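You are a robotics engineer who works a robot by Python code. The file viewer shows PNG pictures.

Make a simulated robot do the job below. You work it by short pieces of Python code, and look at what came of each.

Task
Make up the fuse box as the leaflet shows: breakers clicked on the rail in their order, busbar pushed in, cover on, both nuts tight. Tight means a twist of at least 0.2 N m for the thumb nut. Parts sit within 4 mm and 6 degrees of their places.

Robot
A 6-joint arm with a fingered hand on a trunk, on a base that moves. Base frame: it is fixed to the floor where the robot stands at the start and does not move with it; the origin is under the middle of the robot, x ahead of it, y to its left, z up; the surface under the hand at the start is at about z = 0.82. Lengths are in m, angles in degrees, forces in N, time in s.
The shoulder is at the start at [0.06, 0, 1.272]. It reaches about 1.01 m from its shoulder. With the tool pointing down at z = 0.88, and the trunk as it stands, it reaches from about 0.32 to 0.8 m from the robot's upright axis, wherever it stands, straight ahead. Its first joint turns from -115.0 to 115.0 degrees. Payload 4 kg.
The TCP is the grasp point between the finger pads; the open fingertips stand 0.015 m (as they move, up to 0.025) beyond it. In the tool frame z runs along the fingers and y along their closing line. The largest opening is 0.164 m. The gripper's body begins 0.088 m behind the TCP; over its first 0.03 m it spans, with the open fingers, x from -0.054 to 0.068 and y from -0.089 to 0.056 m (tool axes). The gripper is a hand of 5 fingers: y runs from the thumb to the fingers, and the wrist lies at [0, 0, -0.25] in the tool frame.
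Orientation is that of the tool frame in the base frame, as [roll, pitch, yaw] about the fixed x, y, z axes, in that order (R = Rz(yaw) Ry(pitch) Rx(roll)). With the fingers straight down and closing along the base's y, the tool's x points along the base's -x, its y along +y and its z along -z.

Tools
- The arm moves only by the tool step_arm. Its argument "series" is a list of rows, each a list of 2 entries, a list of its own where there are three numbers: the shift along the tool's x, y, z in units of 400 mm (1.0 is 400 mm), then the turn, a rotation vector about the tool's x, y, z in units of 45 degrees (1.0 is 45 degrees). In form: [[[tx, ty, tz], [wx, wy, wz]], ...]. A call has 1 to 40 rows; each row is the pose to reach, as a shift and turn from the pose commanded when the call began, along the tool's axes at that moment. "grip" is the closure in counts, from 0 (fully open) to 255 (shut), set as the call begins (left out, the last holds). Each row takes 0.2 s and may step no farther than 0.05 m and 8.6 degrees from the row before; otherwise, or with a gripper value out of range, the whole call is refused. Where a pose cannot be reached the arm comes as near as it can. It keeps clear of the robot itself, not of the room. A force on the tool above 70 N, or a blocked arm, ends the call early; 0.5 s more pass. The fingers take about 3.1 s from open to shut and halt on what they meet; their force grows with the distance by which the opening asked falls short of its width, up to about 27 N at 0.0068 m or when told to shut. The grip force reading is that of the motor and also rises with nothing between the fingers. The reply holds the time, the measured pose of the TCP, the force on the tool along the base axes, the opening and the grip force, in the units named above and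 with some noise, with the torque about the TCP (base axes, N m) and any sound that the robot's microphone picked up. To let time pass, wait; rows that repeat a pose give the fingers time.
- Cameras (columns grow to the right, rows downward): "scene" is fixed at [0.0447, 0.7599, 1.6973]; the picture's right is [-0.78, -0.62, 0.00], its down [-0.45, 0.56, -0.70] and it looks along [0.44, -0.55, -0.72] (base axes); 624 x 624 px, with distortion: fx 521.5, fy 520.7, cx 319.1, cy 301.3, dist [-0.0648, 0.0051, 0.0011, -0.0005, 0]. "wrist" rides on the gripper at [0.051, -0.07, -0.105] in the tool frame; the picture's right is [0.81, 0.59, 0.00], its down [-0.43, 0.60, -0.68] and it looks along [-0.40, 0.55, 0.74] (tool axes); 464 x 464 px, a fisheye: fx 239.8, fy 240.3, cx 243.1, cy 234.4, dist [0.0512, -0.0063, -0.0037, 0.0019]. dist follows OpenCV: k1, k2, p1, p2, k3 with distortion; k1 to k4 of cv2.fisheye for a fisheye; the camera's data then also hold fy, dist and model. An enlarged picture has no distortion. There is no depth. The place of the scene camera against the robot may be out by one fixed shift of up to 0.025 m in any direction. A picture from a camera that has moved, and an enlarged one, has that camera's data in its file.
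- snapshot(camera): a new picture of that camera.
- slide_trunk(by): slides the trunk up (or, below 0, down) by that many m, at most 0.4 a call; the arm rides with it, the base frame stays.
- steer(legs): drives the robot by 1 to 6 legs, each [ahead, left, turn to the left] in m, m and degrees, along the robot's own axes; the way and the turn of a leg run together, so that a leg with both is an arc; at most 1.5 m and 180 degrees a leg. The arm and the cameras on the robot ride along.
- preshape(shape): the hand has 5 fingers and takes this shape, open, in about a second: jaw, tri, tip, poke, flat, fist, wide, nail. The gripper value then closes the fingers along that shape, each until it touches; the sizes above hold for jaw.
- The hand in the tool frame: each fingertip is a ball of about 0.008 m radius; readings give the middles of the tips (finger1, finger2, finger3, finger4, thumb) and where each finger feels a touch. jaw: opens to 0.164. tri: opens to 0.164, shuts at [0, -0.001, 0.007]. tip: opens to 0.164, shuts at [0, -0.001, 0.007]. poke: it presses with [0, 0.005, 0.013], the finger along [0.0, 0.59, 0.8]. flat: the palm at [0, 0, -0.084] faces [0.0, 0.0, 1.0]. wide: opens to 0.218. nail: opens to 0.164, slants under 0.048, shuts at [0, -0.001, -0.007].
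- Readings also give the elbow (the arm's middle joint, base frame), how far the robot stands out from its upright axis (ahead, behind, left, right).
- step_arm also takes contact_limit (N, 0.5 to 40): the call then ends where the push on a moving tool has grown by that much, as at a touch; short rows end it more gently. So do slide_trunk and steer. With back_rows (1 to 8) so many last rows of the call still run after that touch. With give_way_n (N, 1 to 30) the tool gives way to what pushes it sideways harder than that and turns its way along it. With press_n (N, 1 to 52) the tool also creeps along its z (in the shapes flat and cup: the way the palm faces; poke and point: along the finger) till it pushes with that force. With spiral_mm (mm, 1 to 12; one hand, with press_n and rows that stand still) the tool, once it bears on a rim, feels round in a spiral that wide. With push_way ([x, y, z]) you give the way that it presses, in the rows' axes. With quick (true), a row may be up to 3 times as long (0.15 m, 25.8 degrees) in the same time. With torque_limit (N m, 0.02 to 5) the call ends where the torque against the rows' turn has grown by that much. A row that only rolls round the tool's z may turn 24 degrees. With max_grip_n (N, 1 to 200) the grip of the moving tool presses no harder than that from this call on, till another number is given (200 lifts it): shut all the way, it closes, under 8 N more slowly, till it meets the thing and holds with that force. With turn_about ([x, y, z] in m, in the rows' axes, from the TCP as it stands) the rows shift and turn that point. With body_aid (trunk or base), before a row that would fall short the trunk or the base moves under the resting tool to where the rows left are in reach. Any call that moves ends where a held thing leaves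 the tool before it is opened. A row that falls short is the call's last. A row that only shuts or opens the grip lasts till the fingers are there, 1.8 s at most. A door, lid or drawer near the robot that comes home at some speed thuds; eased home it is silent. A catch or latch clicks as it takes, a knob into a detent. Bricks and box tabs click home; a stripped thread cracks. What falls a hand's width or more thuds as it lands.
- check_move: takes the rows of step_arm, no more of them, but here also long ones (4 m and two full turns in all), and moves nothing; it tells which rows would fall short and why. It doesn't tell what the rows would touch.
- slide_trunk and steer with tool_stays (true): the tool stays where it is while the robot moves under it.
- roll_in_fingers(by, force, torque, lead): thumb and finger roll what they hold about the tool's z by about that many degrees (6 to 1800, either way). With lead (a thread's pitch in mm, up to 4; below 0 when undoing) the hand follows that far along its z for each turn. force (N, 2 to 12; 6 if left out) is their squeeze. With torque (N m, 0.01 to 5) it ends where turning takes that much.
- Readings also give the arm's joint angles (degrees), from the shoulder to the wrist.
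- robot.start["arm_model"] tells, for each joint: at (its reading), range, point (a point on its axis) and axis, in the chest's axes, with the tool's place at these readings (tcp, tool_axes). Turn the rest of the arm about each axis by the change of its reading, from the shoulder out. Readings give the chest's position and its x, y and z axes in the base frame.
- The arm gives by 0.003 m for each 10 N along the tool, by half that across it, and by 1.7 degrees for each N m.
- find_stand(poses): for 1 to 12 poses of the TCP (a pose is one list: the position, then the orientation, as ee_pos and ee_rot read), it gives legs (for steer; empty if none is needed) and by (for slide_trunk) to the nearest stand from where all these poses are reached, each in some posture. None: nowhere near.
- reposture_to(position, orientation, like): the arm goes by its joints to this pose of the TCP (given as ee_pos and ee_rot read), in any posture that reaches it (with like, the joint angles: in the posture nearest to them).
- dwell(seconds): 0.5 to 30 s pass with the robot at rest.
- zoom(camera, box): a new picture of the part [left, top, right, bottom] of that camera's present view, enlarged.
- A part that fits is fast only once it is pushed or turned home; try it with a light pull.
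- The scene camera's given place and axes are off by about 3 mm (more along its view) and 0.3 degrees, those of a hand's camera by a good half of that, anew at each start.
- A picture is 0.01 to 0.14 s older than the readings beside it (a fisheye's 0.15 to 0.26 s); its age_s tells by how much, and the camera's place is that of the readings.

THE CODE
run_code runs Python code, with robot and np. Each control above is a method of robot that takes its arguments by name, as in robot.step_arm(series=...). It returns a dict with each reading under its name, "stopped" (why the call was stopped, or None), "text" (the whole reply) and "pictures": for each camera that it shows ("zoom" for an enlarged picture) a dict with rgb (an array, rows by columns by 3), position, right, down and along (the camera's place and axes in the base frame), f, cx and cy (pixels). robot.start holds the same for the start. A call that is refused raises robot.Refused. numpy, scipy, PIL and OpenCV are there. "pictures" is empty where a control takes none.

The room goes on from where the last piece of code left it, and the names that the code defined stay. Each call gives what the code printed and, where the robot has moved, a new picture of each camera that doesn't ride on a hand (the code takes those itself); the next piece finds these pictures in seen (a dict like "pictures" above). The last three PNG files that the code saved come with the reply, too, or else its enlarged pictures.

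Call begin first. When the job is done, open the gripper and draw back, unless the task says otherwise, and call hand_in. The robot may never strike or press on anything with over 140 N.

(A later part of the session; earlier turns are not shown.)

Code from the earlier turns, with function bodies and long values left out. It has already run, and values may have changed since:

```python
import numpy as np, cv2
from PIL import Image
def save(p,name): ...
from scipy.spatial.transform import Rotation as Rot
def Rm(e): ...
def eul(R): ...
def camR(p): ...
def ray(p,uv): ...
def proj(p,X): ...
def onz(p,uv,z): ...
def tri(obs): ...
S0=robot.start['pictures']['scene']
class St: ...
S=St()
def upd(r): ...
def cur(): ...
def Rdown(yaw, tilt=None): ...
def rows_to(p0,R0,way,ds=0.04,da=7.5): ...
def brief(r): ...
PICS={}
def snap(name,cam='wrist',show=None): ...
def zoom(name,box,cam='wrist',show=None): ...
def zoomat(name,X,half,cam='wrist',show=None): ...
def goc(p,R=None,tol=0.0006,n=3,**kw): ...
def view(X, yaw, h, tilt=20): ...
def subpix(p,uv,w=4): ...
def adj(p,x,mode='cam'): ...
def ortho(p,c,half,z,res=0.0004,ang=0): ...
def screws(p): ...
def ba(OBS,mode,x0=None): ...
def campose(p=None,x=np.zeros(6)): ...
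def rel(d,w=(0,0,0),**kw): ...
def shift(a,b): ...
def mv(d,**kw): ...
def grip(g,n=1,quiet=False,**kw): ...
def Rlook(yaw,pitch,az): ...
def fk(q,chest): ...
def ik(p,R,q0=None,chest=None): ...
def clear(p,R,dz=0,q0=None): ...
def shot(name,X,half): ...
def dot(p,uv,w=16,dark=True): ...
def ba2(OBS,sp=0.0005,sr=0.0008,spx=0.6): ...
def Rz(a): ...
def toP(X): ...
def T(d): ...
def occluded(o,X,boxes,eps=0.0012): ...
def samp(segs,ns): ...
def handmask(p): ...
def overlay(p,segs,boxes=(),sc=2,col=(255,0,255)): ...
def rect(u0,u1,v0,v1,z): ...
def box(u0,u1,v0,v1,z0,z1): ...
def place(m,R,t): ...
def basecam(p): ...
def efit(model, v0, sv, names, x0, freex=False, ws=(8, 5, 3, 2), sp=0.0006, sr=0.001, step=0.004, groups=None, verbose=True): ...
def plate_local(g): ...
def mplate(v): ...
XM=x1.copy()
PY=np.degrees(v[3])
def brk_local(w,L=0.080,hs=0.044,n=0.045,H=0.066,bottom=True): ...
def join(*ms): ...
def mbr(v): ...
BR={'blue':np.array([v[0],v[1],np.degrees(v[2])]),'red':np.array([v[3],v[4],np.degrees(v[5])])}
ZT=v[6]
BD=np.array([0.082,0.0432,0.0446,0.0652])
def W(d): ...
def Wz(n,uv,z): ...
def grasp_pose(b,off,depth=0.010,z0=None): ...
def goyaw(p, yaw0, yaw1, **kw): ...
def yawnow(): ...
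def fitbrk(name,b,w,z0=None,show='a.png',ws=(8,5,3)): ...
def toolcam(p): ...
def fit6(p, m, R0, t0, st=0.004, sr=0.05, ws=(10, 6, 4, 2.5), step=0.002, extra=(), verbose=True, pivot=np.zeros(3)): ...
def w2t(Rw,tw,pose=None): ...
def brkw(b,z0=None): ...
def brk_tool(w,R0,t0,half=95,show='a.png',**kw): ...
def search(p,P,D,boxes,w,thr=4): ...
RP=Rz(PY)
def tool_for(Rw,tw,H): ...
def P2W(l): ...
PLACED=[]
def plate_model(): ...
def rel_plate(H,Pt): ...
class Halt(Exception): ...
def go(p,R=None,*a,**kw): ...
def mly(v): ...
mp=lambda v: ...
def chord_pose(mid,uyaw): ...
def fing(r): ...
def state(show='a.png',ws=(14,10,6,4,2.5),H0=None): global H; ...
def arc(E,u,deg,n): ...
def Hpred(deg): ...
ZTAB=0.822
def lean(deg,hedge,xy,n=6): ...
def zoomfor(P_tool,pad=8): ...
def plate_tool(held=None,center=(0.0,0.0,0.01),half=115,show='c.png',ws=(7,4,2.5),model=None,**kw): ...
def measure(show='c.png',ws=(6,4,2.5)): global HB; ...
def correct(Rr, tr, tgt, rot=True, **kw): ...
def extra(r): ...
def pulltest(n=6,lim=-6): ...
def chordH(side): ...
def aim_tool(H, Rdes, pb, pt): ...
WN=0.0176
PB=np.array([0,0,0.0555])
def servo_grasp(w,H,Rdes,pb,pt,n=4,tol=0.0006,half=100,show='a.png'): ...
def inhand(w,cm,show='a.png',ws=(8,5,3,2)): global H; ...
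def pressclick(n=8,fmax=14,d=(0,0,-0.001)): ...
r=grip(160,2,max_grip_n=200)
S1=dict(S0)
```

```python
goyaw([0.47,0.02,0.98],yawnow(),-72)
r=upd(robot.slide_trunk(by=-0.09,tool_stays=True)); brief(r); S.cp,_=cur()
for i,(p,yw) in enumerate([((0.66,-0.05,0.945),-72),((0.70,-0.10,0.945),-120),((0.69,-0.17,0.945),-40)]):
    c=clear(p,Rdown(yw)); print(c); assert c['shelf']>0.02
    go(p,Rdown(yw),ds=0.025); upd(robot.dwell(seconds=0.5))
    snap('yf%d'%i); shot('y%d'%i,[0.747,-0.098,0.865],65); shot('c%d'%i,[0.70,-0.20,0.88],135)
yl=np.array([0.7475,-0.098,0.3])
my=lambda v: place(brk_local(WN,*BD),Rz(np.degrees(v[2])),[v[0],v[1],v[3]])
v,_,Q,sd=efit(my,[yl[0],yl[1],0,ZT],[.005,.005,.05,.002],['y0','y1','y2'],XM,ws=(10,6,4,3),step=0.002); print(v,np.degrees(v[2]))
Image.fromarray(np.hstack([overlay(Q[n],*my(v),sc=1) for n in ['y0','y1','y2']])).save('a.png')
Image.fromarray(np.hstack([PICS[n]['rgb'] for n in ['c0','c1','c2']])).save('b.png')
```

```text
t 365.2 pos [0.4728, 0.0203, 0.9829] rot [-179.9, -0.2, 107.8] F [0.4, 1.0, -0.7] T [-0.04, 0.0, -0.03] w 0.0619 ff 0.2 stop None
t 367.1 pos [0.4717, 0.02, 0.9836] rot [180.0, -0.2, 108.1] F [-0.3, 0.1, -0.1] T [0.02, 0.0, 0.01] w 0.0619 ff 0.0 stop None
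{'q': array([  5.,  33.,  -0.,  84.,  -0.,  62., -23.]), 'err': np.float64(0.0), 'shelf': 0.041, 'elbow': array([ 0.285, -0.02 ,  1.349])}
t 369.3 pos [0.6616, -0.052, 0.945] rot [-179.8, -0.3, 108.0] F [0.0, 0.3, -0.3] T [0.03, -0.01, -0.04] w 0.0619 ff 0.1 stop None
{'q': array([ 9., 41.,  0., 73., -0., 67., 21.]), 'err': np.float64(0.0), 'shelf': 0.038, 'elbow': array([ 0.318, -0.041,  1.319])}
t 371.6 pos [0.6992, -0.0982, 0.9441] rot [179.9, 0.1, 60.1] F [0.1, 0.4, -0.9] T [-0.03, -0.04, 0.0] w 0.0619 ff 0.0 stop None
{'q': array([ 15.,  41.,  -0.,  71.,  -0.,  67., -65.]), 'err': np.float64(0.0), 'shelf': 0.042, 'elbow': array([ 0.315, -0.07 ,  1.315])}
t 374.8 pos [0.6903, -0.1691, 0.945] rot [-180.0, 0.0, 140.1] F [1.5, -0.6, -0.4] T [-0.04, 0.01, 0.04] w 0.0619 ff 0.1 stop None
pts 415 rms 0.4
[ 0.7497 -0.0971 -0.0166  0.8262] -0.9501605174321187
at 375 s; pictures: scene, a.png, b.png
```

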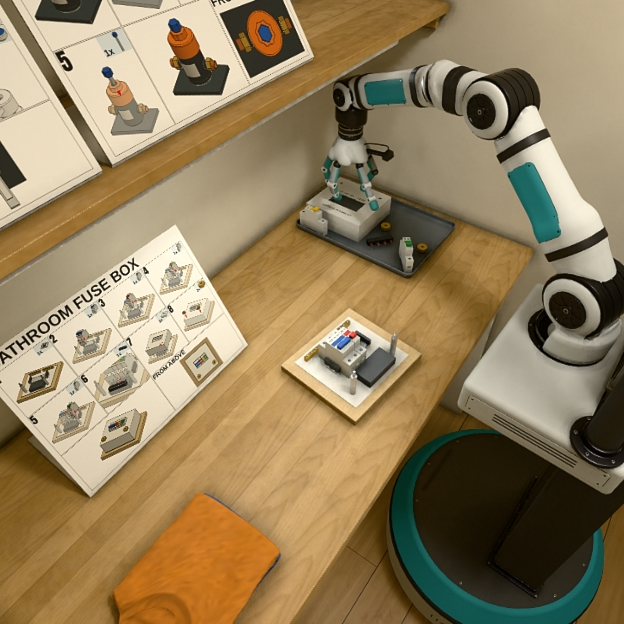

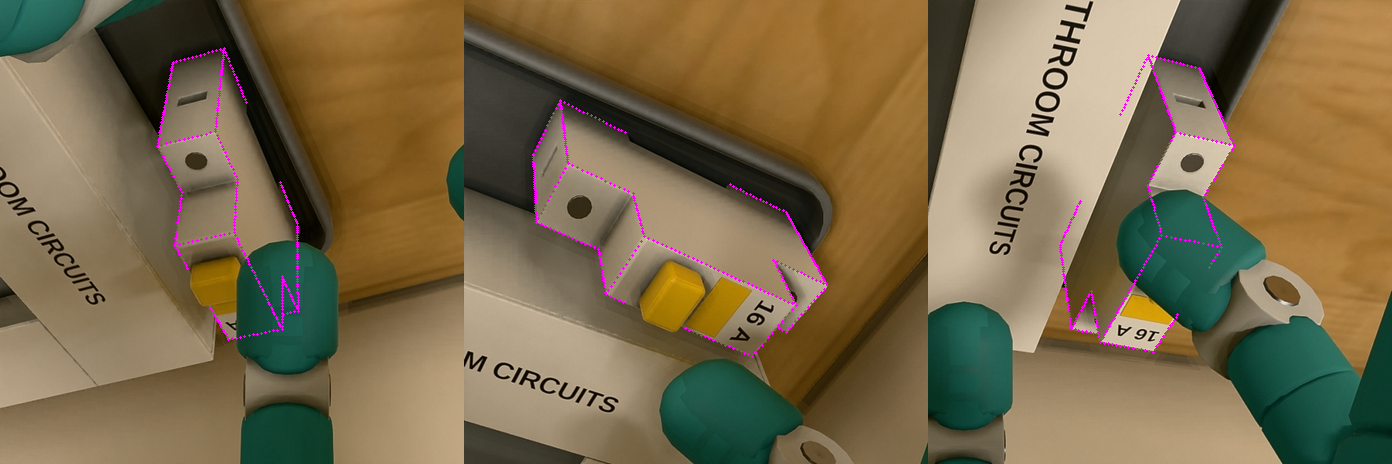

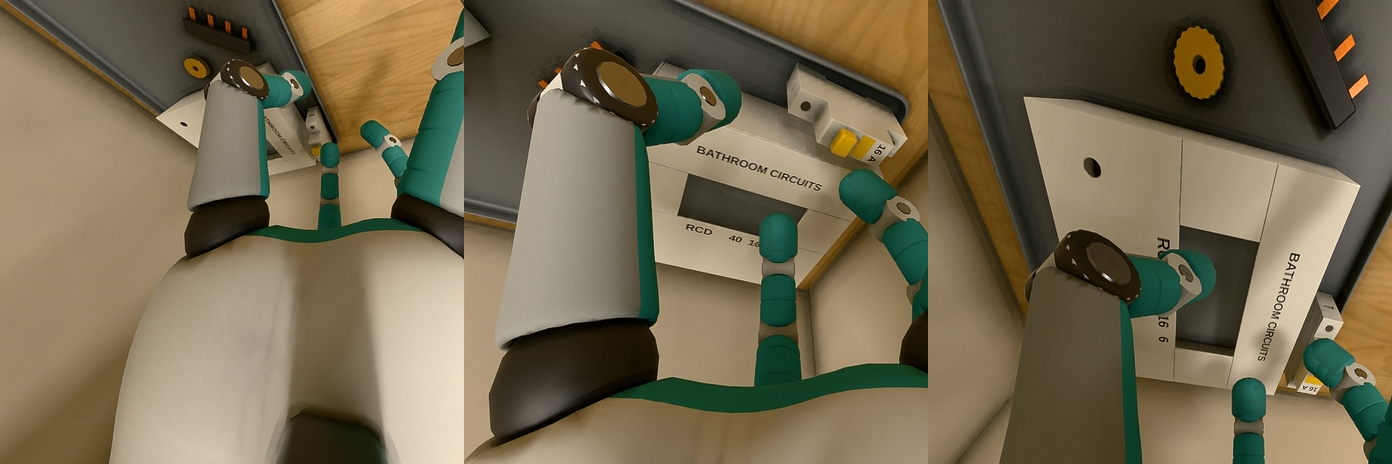

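```python
BR['yellow']=np.array([v[0],v[1],np.degrees(v[2])]); ZY=v[3]
def cover_local(g,bottom=True,inner=False):
    a,b,h,w0,w1,wv=g
    segs=rect(-a,a,-b,b,h)+rect(w0,w1,-wv,wv,h)
    if bottom: segs+=rect(-a,a,-b,b,0)
    segs+=[(np.array([s*a,t*b,0]),np.array([s*a,t*b,h])) for s in(-1,1) for t in(-1,1)]
    boxes=[box(-a,w0,-b,b,h-0.003,h),box(w1,a,-b,b,h-0.003,h),box(w0,w1,wv,b,h-0.003,h),box(w0,w1,-b,-wv,h-0.003,h),
           box(-a,-a+0.003,-b,b,0,h),box(a-0.003,a,-b,b,0,h),box(-a,a,b-0.003,b,0,h),box(-a,a,-b,-b+0.003,0,h)]
    return segs,boxes
for uv in [(333,95),(366,326),(55,200),(131,347),(152,205),(246,183),(277,298),(196,314)]: print(uv,Wz('t0b',uv,0.8826))
mc=lambda v: place(cover_local(v[4:]),Rz(np.degrees(v[2])),[v[0],v[1],v[3]])
v,_,Q,sd=efit(mc,[0.709,-0.206,np.radians(92),0.827,0.081,0.086,0.0556,-0.011,0.035,0.046],[.005,.005,.05,.002]+[.003]*6,['t0','t0b','c1','c2','tf3','tf4','tf0'],XM,ws=(10,6,4,3),groups={'t0':'a','t0b':'a','tf0':'a','c1':'b','c2':'c','tf3':'d','tf4':'e'})
print(v,np.degrees(v[2]),sd[:10]*1000)
Image.fromarray(overlay(Q['t0b'],*mc(v))).save('a.png');Image.fromarray(overlay(Q['c2'],*mc(v))).save('b.png')
```

```text
(333, 95) [ 0.6215 -0.1271  0.8826]
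(366, 326) [ 0.7921 -0.1208  0.8826]
(55, 200) [ 0.6476 -0.2603  0.8826]
(131, 347) [ 0.7749 -0.2559  0.8826]
(152, 205) [ 0.6637 -0.2162  0.8826]
(246, 183) [ 0.6618 -0.1702  0.8826]
(277, 298) [ 0.7523 -0.1668  0.8826]
(196, 314) [ 0.7541 -0.2125  0.8826]
pts 1367 rms 0.25
[ 0.7101 -0.2032  1.6057  0.8262  0.0803  0.0851  0.0552 -0.0111  0.0356  0.0463] 91.99967199640284 [0.4751 0.3684 0.8323 0.7075 0.2028 0.2246 0.2023 0.1033 0.1242 0.1646]
at 375 s; pictures: a.png, b.png
```

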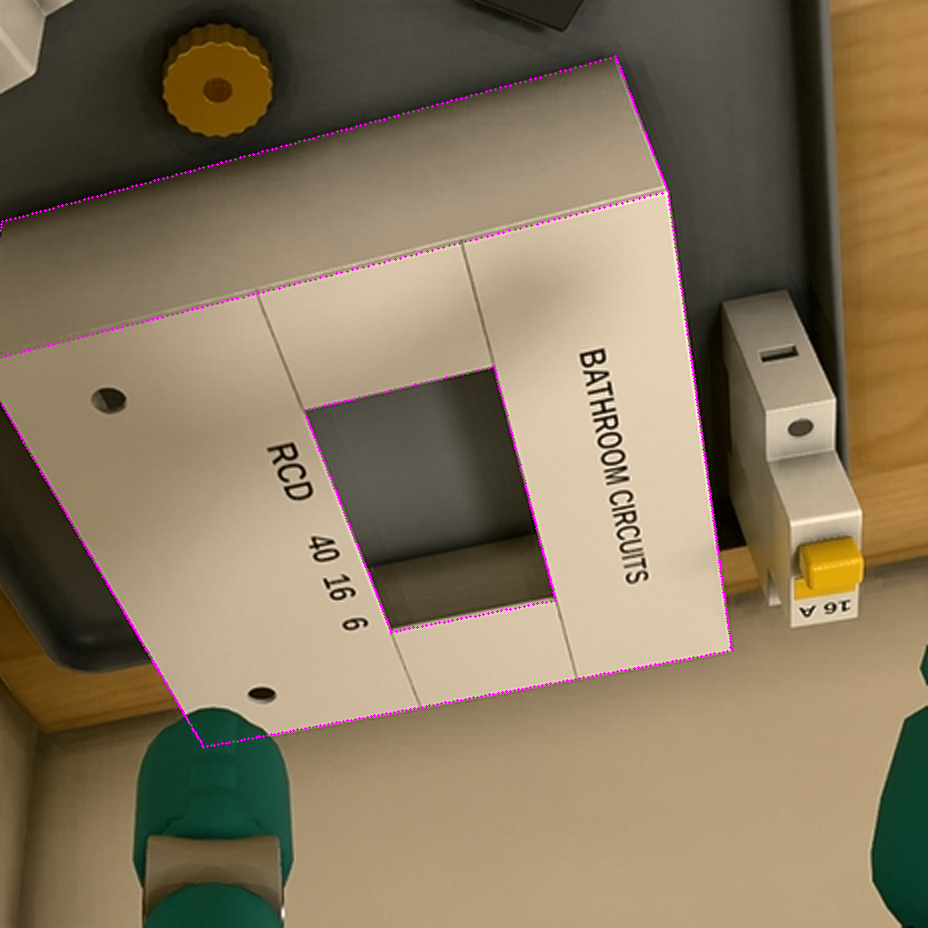

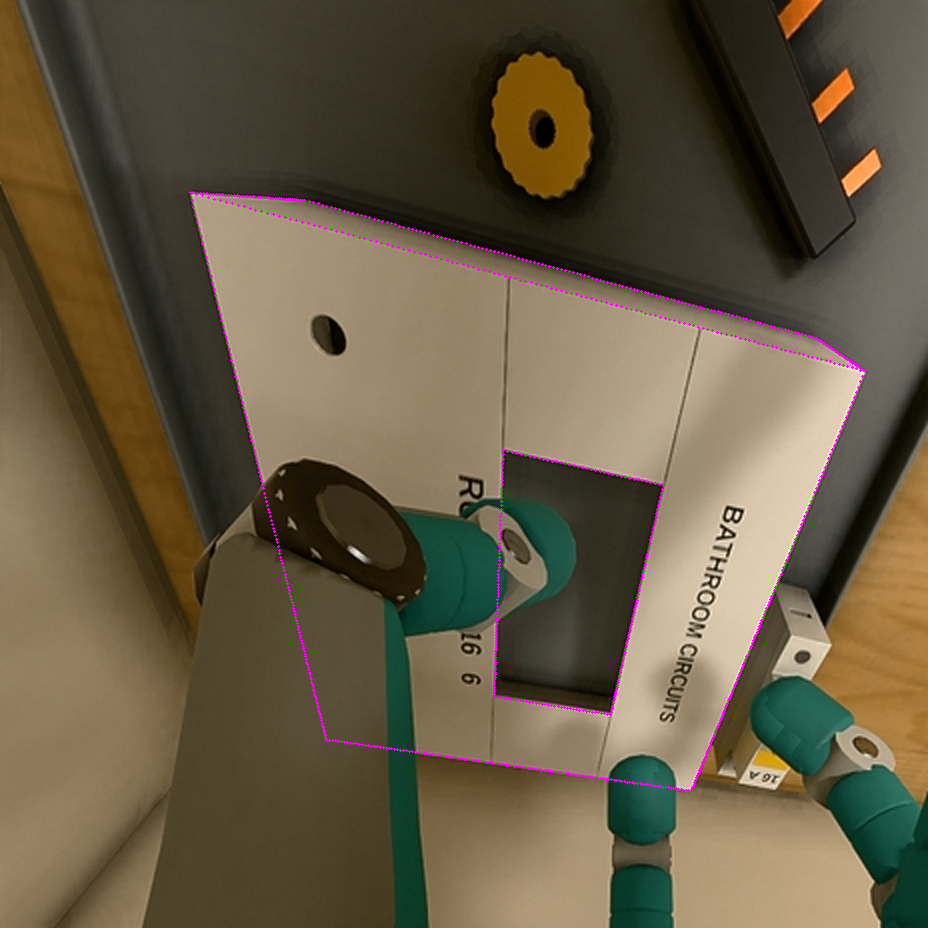

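```python
CV=v[:4].copy(); CG=v[4:].copy()
b=BR['yellow']; yw,cm=chordH('FL'); u=Rz(b[2])[:,0]
Rg=Rot.from_rotvec(-u*np.radians(8)).as_matrix()@Rdown(b[2]+yw); pg=np.array([b[0],b[1],ZY])+PB-Rg@cm; Rdes=Rg.T@Rz(b[2])
for tip in [[0.112,-0.037,-0.011],[-0.112,-0.037,-0.011],[-0.09,-0.029,0.005],[0,-0.038,0.007],[0.022,0.03,0.007],[-0.022,0.03,0.007]]: print(pg+Rg@np.array(tip))
print(clear(pg+[0,0,0.04],Rg))
go([0.71,-0.12,0.94],Rg,ds=0.025); go(pg+[0,0,0.035],Rg,ds=0.02,grip=163); r=upd(robot.dwell(seconds=0.5)); fing(r)
H=brk_tool(WN,*w2t(*brkw(b,ZY)),half=100,show=None,sr=0.004)
H=servo_grasp(WN,H,Rdes,PB,cm,n=6); print((aim_tool(H,Rdes,PB,cm)[0]-S.cp)*1000)
```

```text
[0.6827 0.0103 0.8844]
[ 0.7466 -0.2024  0.9142]
[ 0.7479 -0.1815  0.8951]
[ 0.7137 -0.0988  0.8815]
[ 0.7726 -0.0588  0.8758]
[ 0.7851 -0.1005  0.8816]
{'q': array([  4.,  50.,  -0.,  59.,  -9.,  70., -18.]), 'err': np.float64(0.0), 'shelf': 0.056, 'elbow': array([ 0.357, -0.024,  1.272])}
t 376.7 pos [0.7097, -0.12, 0.9402] rot [-177.6, 8.0, 106.6] F [0.4, -1.2, 0.3] T [-0.02, 0.0, 0.0] w 0.0619 ff 0.0 stop None
t 377.8 pos [0.7496, -0.0864, 0.9223] rot [-177.7, 7.9, 106.8] F [0.7, 0.7, -0.7] T [0.0, 0.01, 0.03] w 0.0599 ff 0.0 stop None
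  w 0.0599 ff 0.0 tips [[111, -37, -9], [22, 30, 6], [-21, 31, 7], [-112, -37, -10], [-1, -36, 5]] touch [] F [0.01, 0.01, -0.13]
fit pts 148 rms 0.4 sd mm [0.1  0.11 0.34] deg [0.14 0.12 0.09]
in tool: bottom [ 3.5576  0.3119 96.254 ] nose [-3.9066 -2.0955 41.8161] rotvec [-1.2987  8.1273 17.5654]
err mm [ -0.5013  -0.2484 -35.1334]
fit pts 142 rms 0.3 sd mm [0.1  0.1  0.28] deg [0.12 0.11 0.08]
in tool: bottom [-1.8936 -0.0678 61.8558] nose [-9.3576 -2.5573  7.4216] rotvec [-1.3838  8.1405 17.5662]
err mm [ 0.6515 -0.7263 -0.3291]
fit pts 125 rms 0.35 sd mm [0.11 0.12 0.31] deg [0.12 0.12 0.09]
in tool: bottom [-0.2386  0.014  61.681 ] nose [-7.7064 -2.5274  7.2496] rotvec [-1.4381  8.1526 17.551 ]
err mm [ 0.2093  0.8736 -0.3815]
fit pts 130 rms 0.37 sd mm [0.13 0.13 0.31] deg [0.12 0.12 0.09]
in tool: bottom [-0.2378 -0.3446 60.7497] nose [-7.7387 -2.8395  6.3207] rotvec [-1.3911  8.1781 17.4568]
err mm [-0.0935  0.8867  0.5553]
fit pts 138 rms 0.32 sd mm [0.11 0.11 0.28] deg [0.11 0.11 0.08]
in tool: bottom [-1.3704 -1.0712 60.8288] nose [-8.8221 -3.6056  6.3949] rotvec [-1.4332  8.1347 17.5529]
err mm [-0.5084 -0.3669  0.6588]
fit pts 138 rms 0.32 sd mm [0.11 0.11 0.27] deg [0.12 0.11 0.08]
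in tool: bottom [-2.1102 -0.9603 60.9564] nose [-9.5604 -3.4968  6.5224] rotvec [-1.4371  8.1332 17.5314]
err mm [-0.2013 -1.0556  0.6271]
fit pts 113 rms 0.39 sd mm [0.15 0.13 0.36] deg [0.13 0.14 0.11]
in tool: bottom [-0.5184 -0.665  61.8768] nose [-8.0703 -3.2634  7.4597] rotvec [-1.4925  8.2476 17.428 ]
[-0.4153  0.2942 -0.5104]
at 386 s; pictures: scene, a.png
```

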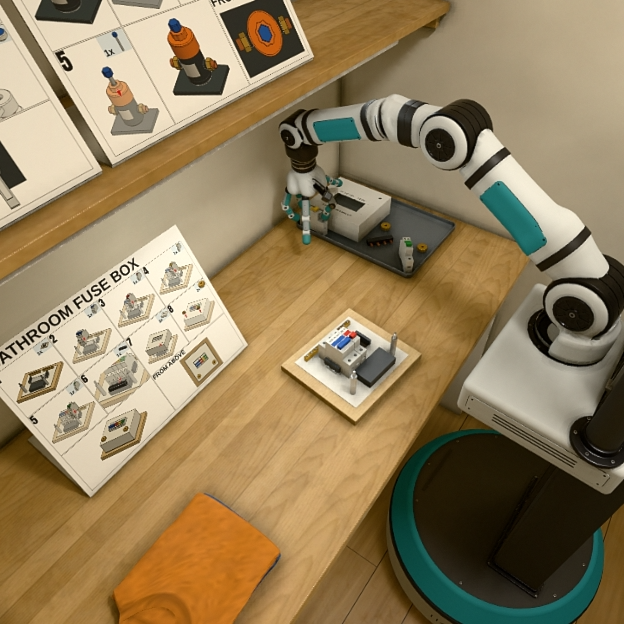

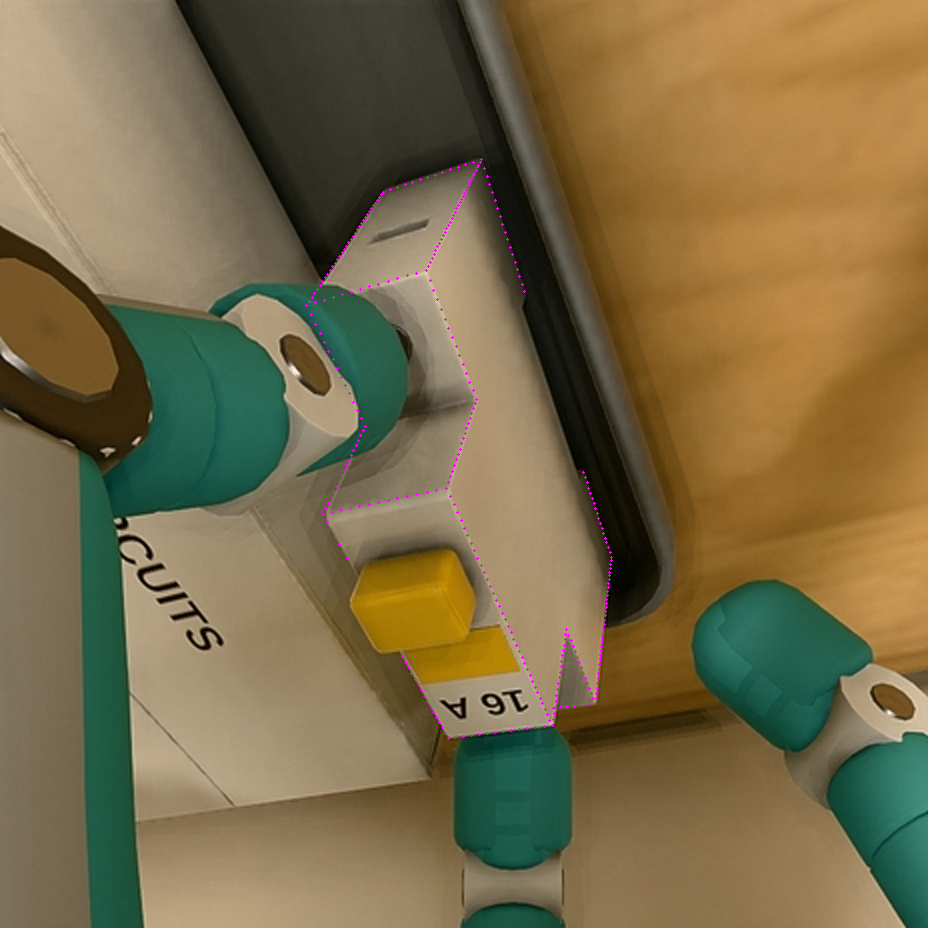

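```python
def softgrip(w,cm,f=12):
    r=grip(255,5,True,max_grip_n=5); r=upd(robot.dwell(seconds=3)); fing(r)
    r=grip(255,3,True,max_grip_n=f); r=upd(robot.dwell(seconds=3)); fing(r); inhand(w,cm,None)
softgrip(WN,cm)
r=mv([0,0,0.005],ds=0.002); r=upd(robot.dwell(seconds=4)); fing(r); inhand(WN,cm,ws=(5,3,2))
```

```text
w 0.0342 ff 3.9 tips [[100, -32, 0], [3, 4, 5], [-18, 25, 6], [-101, -33, -1], [0, -30, 6]] touch [None, [-4, 2, 7], [-16, 20, 5], None, [-2, -24, 6]] F [-0.11, -0.1, -0.08]
  w 0.0332 ff 8.6 tips [[90, -29, 5], [2, 4, 5], [-17, 24, 6], [-89, -29, 5], [0, -28, 6]] touch [None, [-4, 2, 6], [-16, 19, 6], None, [-2, -24, 6]] F [-0.11, -0.14, 0.01]
fit pts 94 rms 0.36 sd mm [0.17 0.11 0.4 ] deg [0.18 0.17 0.15]
in tool: bottom [-1.7591 -0.2991 61.314 ] nose [-11.6702  -3.523    7.3105] rotvec [-1.6659 10.844  18.5127]
  pinch in breaker [-0.5  3.2 55.2] roll/pitch [ 2.9 -0.1]
t 396.7 pos [0.7495, -0.0866, 0.8904] rot [-177.6, 7.9, 106.2] F [-0.2, -0.2, -0.5] T [-0.02, 0.0, 0.0] w 0.0332 ff 8.8 stop None
  w 0.0335 ff 11.6 tips [[90, -29, 5], [2, 4, 5], [-17, 24, 6], [-89, -29, 5], [0, -28, 6]] touch [None, [-4, 2, 6], [-16, 19, 7], None, [-2, -24, 6]] F [0.06, 0.03, -0.97]
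fit pts 78 rms 0.31 sd mm [0.22 0.13 0.52] deg [0.19 0.21 0.22]
in tool: bottom [-1.0382 -0.0967 60.7589] nose [-11.4943  -3.2707   6.8554] rotvec [-1.5853 11.3967 17.8733]
  pinch in breaker [-0.6  2.9 54.8] roll/pitch [3.4 0.1]
at 401 s; pictures: scene, a.png
```

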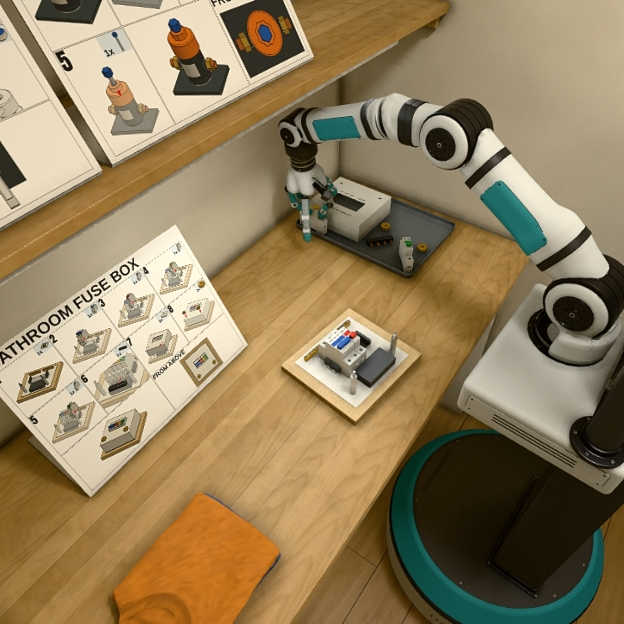

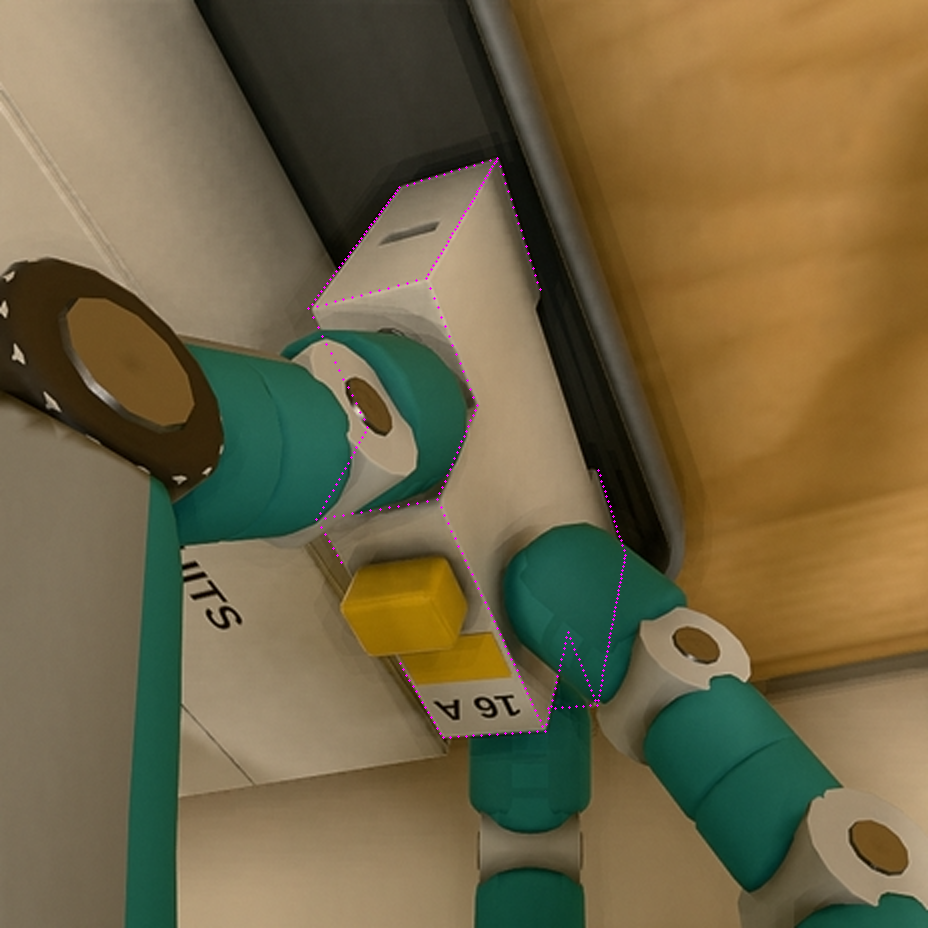

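```python
HB=H
r=mv([0,0.002,0.028],ds=0.007,contact_limit=3)
r=go([0.72,0.0,0.92],ds=0.015); r=go([0.45,0.005,0.92],ds=0.015); fing(r)
upd(robot.dwell(seconds=0.5)); inhand(WN,cm,None,ws=(5,3,2))
pt,Rt=tool_for(Rz(PY),[0.42,0.0,ZTAB+0.008],H)
go(pt,Rt,ds=0.01,da=2); upd(robot.dwell(seconds=0.5)); inhand(WN,cm,None,ws=(5,3,2))
pt,Rt=tool_for(Rz(PY),[0.42,0.0,ZTAB+0.004],H); go(pt,Rt,da=2)
for i in range(10):
    r=mv([0,0,-0.001],hold=2,quiet=True); print(i,r['ee_pos'],r['mean force'])
    if r['mean force'][2]>0.6: break
inhand(WN,cm,ws=(5,3,2)); print(S.cp+S.cR@H[1])
```

```text
t 402.2 pos [0.7521, -0.0853, 0.9207] rot [-177.6, 7.9, 106.2] F [-0.9, 0.3, -1.1] T [-0.01, 0.0, 0.0] w 0.0337 ff 12.0 stop None
t 404.1 pos [0.7186, 0.0004, 0.921] rot [-177.6, 8.0, 106.2] F [0.1, -1.1, -0.9] T [0.0, 0.02, -0.03] w 0.0332 ff 12.0 stop None
t 408.2 pos [0.4492, 0.0056, 0.92] rot [-177.6, 7.6, 106.2] F [-0.2, 0.2, -1.2] T [0.0, -0.01, 0.02] w 0.0332 ff 11.2 stop None
  w 0.0332 ff 11.2 tips [[90, -29, 5], [2, 4, 5], [-17, 24, 6], [-89, -29, 5], [0, -28, 6]] touch [None, [-4, 1, 6], [-16, 19, 6], None, [-2, -24, 6]] F [-0.2, 0.2, -1.2]
fit pts 90 rms 0.27 sd mm [0.19 0.12 0.47] deg [0.22 0.17 0.14]
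in tool: bottom [-2.3804 -0.3576 61.1926] nose [-11.5885  -3.166    7.0417] rotvec [-1.3648 10.0317 18.3804]
  pinch in breaker [-0.8  2.9 55. ] roll/pitch [2.  0.1]
t 410.7 pos [0.4207, 0.0118, 0.8901] rot [-177.1, 9.7, 105.1] F [-0.5, 0.1, -1.8] T [0.02, 0.03, -0.02] w 0.0332 ff 11.7 stop None
fit pts 69 rms 0.24 sd mm [0.18 0.15 0.41] deg [0.26 0.18 0.15]
in tool: bottom [-2.2549 -0.4282 61.2915] nose [-11.7225  -2.9419   7.1708] rotvec [-1.0019 10.2554 18.53  ]
  pinch in breaker [-1.1  3.  55.1] roll/pitch [0.2 0.4]
t 411.9 pos [0.4181, 0.0128, 0.8858] rot [-177.1, 9.7, 105.1] F [-0.4, 0.9, -0.8] T [0.03, -0.01, 0.0] w 0.0334 ff 12.5 stop None
0 [0.4192, 0.0128, 0.8829] [-0.15, -0.3, -0.98]
1 [0.4197, 0.0124, 0.8828] [-0.07, -0.12, -1.19]
2 [0.421, 0.0137, 0.8823] [0.69, -0.02, 0.29]
3 [0.421, 0.014, 0.8819] [0.14, -0.39, 2.06]
fit pts 76 rms 0.33 sd mm [0.17 0.13 0.4 ] deg [0.26 0.19 0.16]
in tool: bottom [-3.3437 -0.4035 61.6079] nose [-12.5635  -3.1303   7.4548] rotvec [-1.2597 10.0333 18.5908]
  pinch in breaker [-1.1  3.9 55.3] roll/pitch [-0.1 -0.2]
[ 0.4197 -0.0012  0.8218]
at 415 s; pictures: scene, a.png
```

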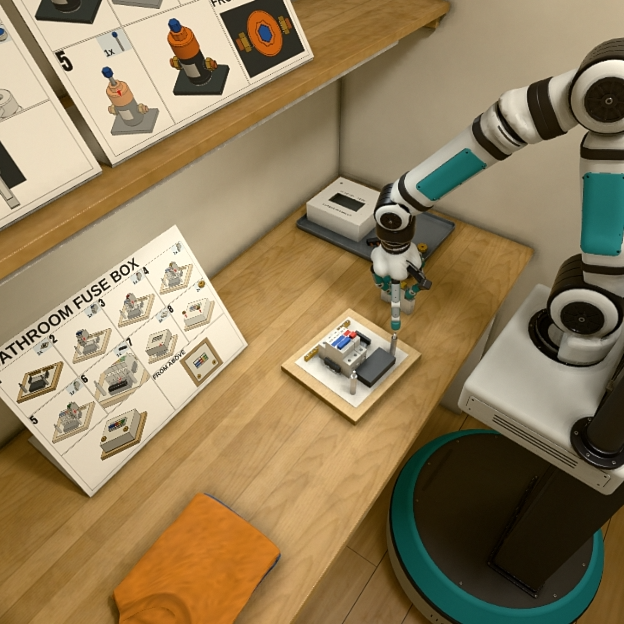

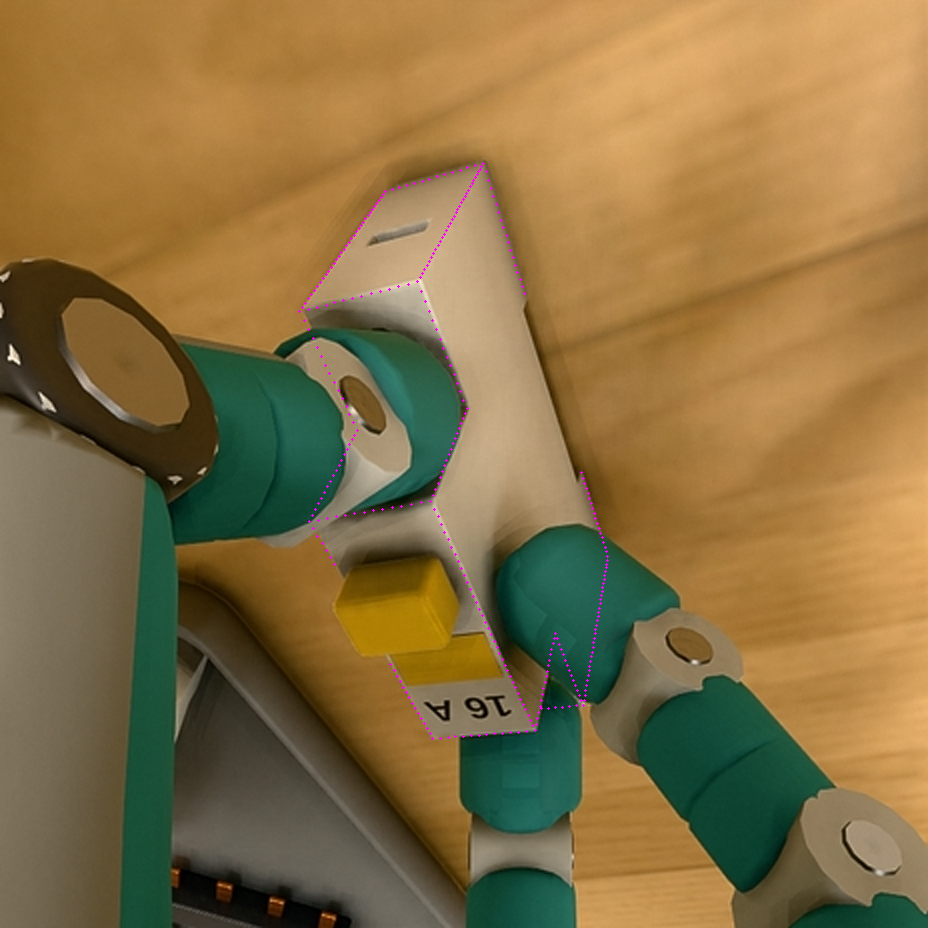

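```python
Yw=(S.cR@H[0],S.cp+S.cR@H[1])
r=grip(255,5,True,max_grip_n=3); fing(r)
r=grip(160,3,True); fing(r); r=upd(robot.dwell(seconds=1)); print(extra(r))
inhand(WN,cm,None); Yw=(S.cR@H[0],S.cp+S.cR@H[1])
mv([0,0,0.04],ds=0.01,contact_limit=2)
b=np.array([Yw[1][0],Yw[1][1],eul(Yw[0])[2]]); print(b)
yw,cm=chordH('FR'); Rg=Rdown(b[2]+yw); pg=np.array([b[0],b[1],ZTAB])+PB-Rg@cm; Rdes=Rg.T@Rz(b[2])
go(pg+[0,0,0.04],Rg,grip=163,max_grip_n=200); r=upd(robot.dwell(seconds=0.5))
H=brk_tool(WN,*w2t(*brkw(b,ZTAB)),half=100,show=None,sr=0.004)
H=servo_grasp(WN,H,Rdes,PB,cm,n=6); print((aim_tool(H,Rdes,PB,cm)[0]-S.cp)*1000)
```

```text
w 0.0341 ff 3.1 tips [[99, -31, 0], [3, 5, 4], [-18, 25, 7], [-99, -32, 0], [0, -30, 6]] touch [None, None, [-16, 18, 7], None, [-2, -24, 5]] F [0.04, -0.38, 2.08]
  w 0.0621 ff 0.0 tips [[112, -37, -10], [22, 31, 6], [-23, 32, 7], [-111, -37, -9], [-1, -39, 5]] touch [] F [0.19, 0.03, 0.68]
[]
fit pts 121 rms 0.25 sd mm [0.12 0.12 0.29] deg [0.13 0.15 0.09]
in tool: bottom [-3.9021 -0.6824 59.6949] nose [-13.3209  -3.2103   5.5664] rotvec [-1.0219 10.2071 18.5624]
  pinch in breaker [-1.3  4.3 53.3] roll/pitch [-0.   0.1]
t 421.0 pos [0.4199, 0.0135, 0.9216] rot [-177.1, 9.6, 105.1] F [0.2, 0.3, 0.0] T [0.04, 0.01, 0.01] w 0.0617 ff 0.0 stop None
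[ 0.4196 -0.0014 -3.8214]
t 422.6 pos [0.4207, -0.0109, 0.924] rot [-179.8, 0.2, 68.7] F [-0.1, -0.9, -0.2] T [0.01, 0.02, -0.01] w 0.0596 ff 0.0 stop None
fit pts 119 rms 0.28 sd mm [0.09 0.17 0.36] deg [0.16 0.13 0.12]
in tool: bottom [  9.9742  -3.712  101.7004] nose [10.1121 -3.9841 46.7012] rotvec [ -0.2599  -0.1849 -17.1137]
err mm [ -0.4841   1.7472 -39.7017]
fit pts 102 rms 0.24 sd mm [0.1  0.13 0.29] deg [0.13 0.12 0.12]
in tool: bottom [ 9.168  -1.7582 62.0398] nose [ 9.5866 -1.8901  7.0415] rotvec [ -0.0696  -0.4537 -17.5308]
err mm [ 1.4013  0.5101 -0.0437]
fit pts 104 rms 0.28 sd mm [0.11 0.15 0.27] deg [0.15 0.12 0.14]
in tool: bottom [ 7.2359 -2.6971 62.5031] nose [ 7.6996 -2.8233  7.5052] rotvec [ -0.0563  -0.4995 -17.6022]
err mm [-0.1521 -0.8986 -0.5045]
fit pts 104 rms 0.28 sd mm [0.11 0.14 0.26] deg [0.13 0.12 0.14]
in tool: bottom [ 7.206  -2.6212 61.7583] nose [ 7.6968 -2.7044  6.7605] rotvec [ -0.0075  -0.5205 -17.5977]
err mm [-0.0402 -0.9447  0.2401]
fit pts 116 rms 0.28 sd mm [0.1  0.12 0.26] deg [0.13 0.12 0.12]
in tool: bottom [ 7.58   -3.4192 61.0585] nose [ 8.1389 -3.4823  6.0614] rotvec [  0.0246  -0.5878 -17.6728]
err mm [-0.5875 -0.2481  0.9396]
fit pts 115 rms 0.27 sd mm [0.09 0.11 0.25] deg [0.12 0.11 0.1 ]
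in tool: bottom [ 9.1943 -3.0193 61.7206] nose [ 9.7466 -3.07    6.7234] rotvec [  0.0363  -0.5789 -17.6594]
err mm [0.3784 1.0979 0.2754]
fit pts 108 rms 0.24 sd mm [0.1  0.12 0.27] deg [0.12 0.1  0.1 ]
in tool: bottom [ 8.1976 -3.2823 62.1106] nose [ 8.7822 -3.3313  7.1138] rotvec [  0.0418  -0.6121 -17.4052]
[-0.2569  0.295  -0.1137]
at 431 s; pictures: scene, a.png
```

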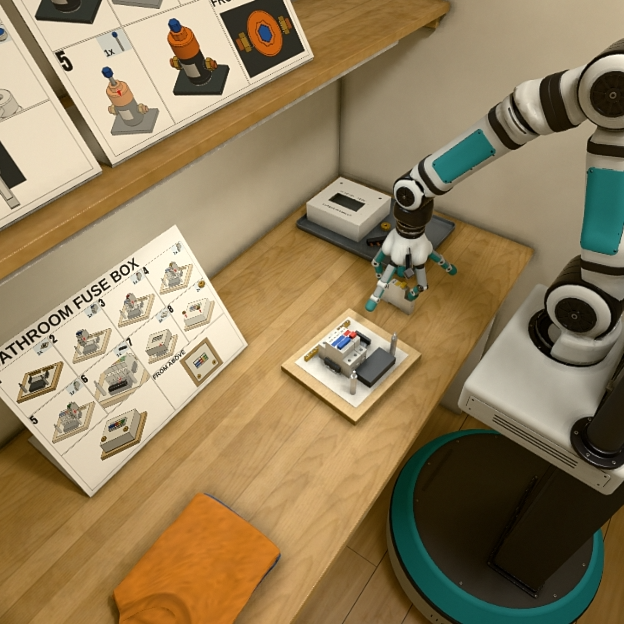

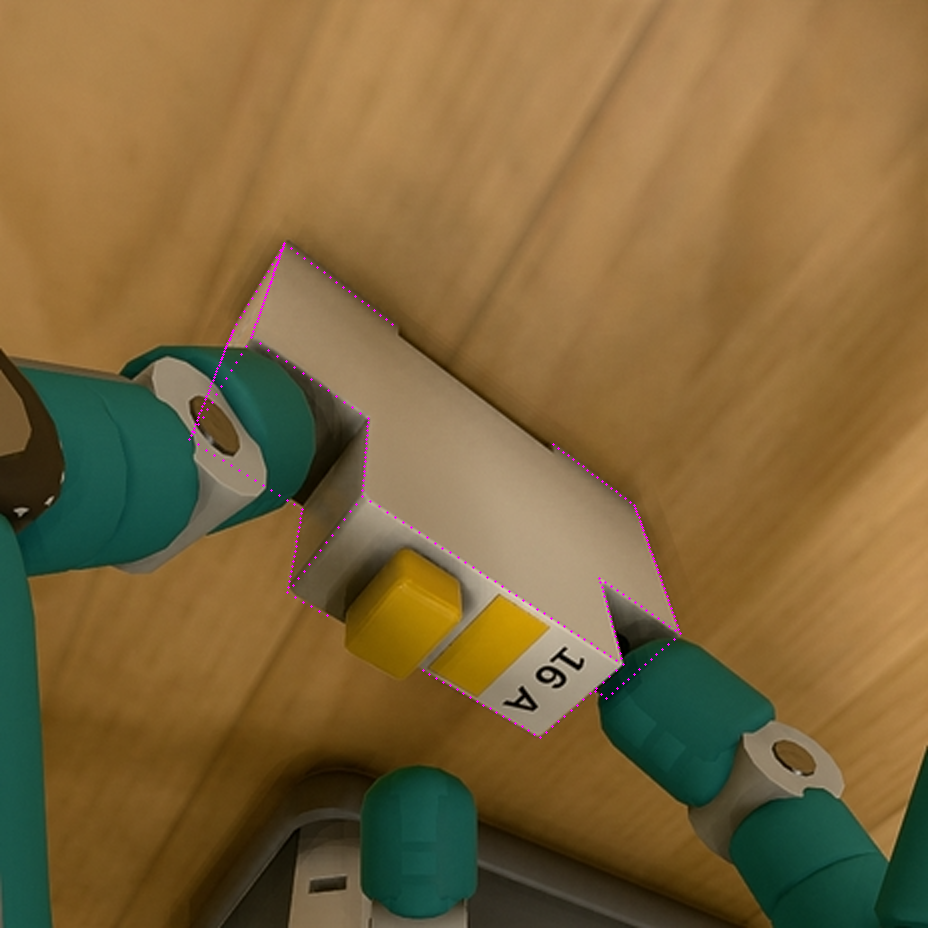

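```python
softgrip(WN,cm)
r=mv([0,0,0.005],ds=0.002); r=upd(robot.dwell(seconds=3)); fing(r); inhand(WN,cm,None,ws=(5,3,2))
r=upd(robot.slide_trunk(by=0.09)); brief(r); S.cp,_=cur(); upd(robot.dwell(seconds=0.5)); inhand(WN,cm,None,ws=(5,3,2))
HB=H; HW=WN; HV=-0.018
pt,Rt=tool_for(RP,P2W([0.012,-0.024,0.032]),HB)
go([pt[0],pt[1],0.985],Rt,ds=0.015)
r=go(pt,Rt,contact_limit=3); fing(r)
Rr,tr=measure()
```

```text
w 0.0327 ff 3.9 tips [[104, -33, -3], [17, 25, 6], [-4, 5, 6], [-100, -32, -1], [0, -30, 6]] touch [None, [14, 20, 6], [1, 3, 6], None, [3, -24, 7]] F [-0.1, -0.08, 0.02]
  w 0.0325 ff 8.3 tips [[100, -34, 0], [17, 25, 6], [-4, 5, 6], [-89, -28, 5], [0, -29, 6]] touch [None, [15, 18, 7], [3, 2, 7], None, [2, -24, 6]] F [-0.1, 0.26, -0.06]
fit pts 99 rms 0.22 sd mm [0.12 0.12 0.33] deg [0.16 0.12 0.1 ]
in tool: bottom [ 8.0127 -2.6457 61.7272] nose [ 9.3147 -2.7298  6.7427] rotvec [  0.1176  -1.3594 -17.2771]
  pinch in breaker [-0.5 -0.6 55.2] roll/pitch [-1.4  0.4]
t 440.6 pos [0.4193, -0.0092, 0.8884] rot [180.0, -0.3, 68.9] F [0.2, -0.5, -1.3] T [-0.01, 0.0, -0.01] w 0.0325 ff 8.3 stop None
  w 0.0325 ff 8.5 tips [[100, -34, 0], [17, 25, 6], [-4, 5, 6], [-89, -28, 5], [0, -29, 6]] touch [None, [15, 19, 7], [1, 3, 6], None, [3, -24, 6]] F [-0.01, 0.01, -0.92]
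fit pts 108 rms 0.21 sd mm [0.11 0.13 0.3 ] deg [0.18 0.1  0.1 ]
in tool: bottom [ 7.8855 -2.7391 61.9177] nose [ 9.3155 -2.8547  6.9365] rotvec [  0.0999  -1.4969 -16.8849]
  pinch in breaker [-0.3 -0.7 55.4] roll/pitch [-1.5  0.4]
t 445.3 pos [0.4191, -0.01, 0.978] rot [-179.9, -0.3, 68.9] F [0.1, -0.3, -1.4] T [-0.02, -0.02, 0.0] w 0.0321 ff 11.8 stop None
fit pts 103 rms 0.25 sd mm [0.11 0.14 0.3 ] deg [0.18 0.1  0.11]
in tool: bottom [ 9.0697 -2.8201 61.8032] nose [ 9.3439 -2.3467  6.8059] rotvec [  0.5315  -0.2111 -16.8435]
  pinch in breaker [-0.8 -0.5 55.3] roll/pitch [-0.2  0.6]
t 448.8 pos [0.4082, 0.1737, 0.9877] rot [179.4, -0.5, 69.4] F [-0.8, 0.0, -1.3] T [-0.05, 0.01, -0.01] w 0.0321 ff 11.9 stop None
t 451.2 pos [0.4105, 0.1703, 0.9374] rot [179.4, -0.6, 69.4] F [0.0, 0.6, -0.4] T [0.03, 0.0, 0.02] w 0.0321 ff 11.8 stop None
  w 0.0321 ff 11.8 tips [[90, -29, 5], [17, 25, 6], [-4, 5, 6], [-89, -28, 5], [1, -28, 6]] touch [None, [15, 20, 6], [2, 3, 6], None, [2, -22, 6]] F [0.0, 0.6, -0.4]
fit pts 114 rms 0.41 sd mm [0.11 0.14 0.34] deg [0.2  0.14 0.12]
in tool: bottom [ 8.9212 -2.7714 62.0781] nose [ 9.2307 -2.028   7.084 ] rotvec [  0.8167  -0.2049 -17.0351]
fit pts 281 rms 0.39 sd mm [0.04 0.05 0.23] deg [0.09 0.06 0.05]
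in plate frame: pos mm [ 14.2485 -23.4461  35.0633] rotvec [0.3577 0.056  0.24  ]
at 452 s; pictures: scene, b.png, c.png
```

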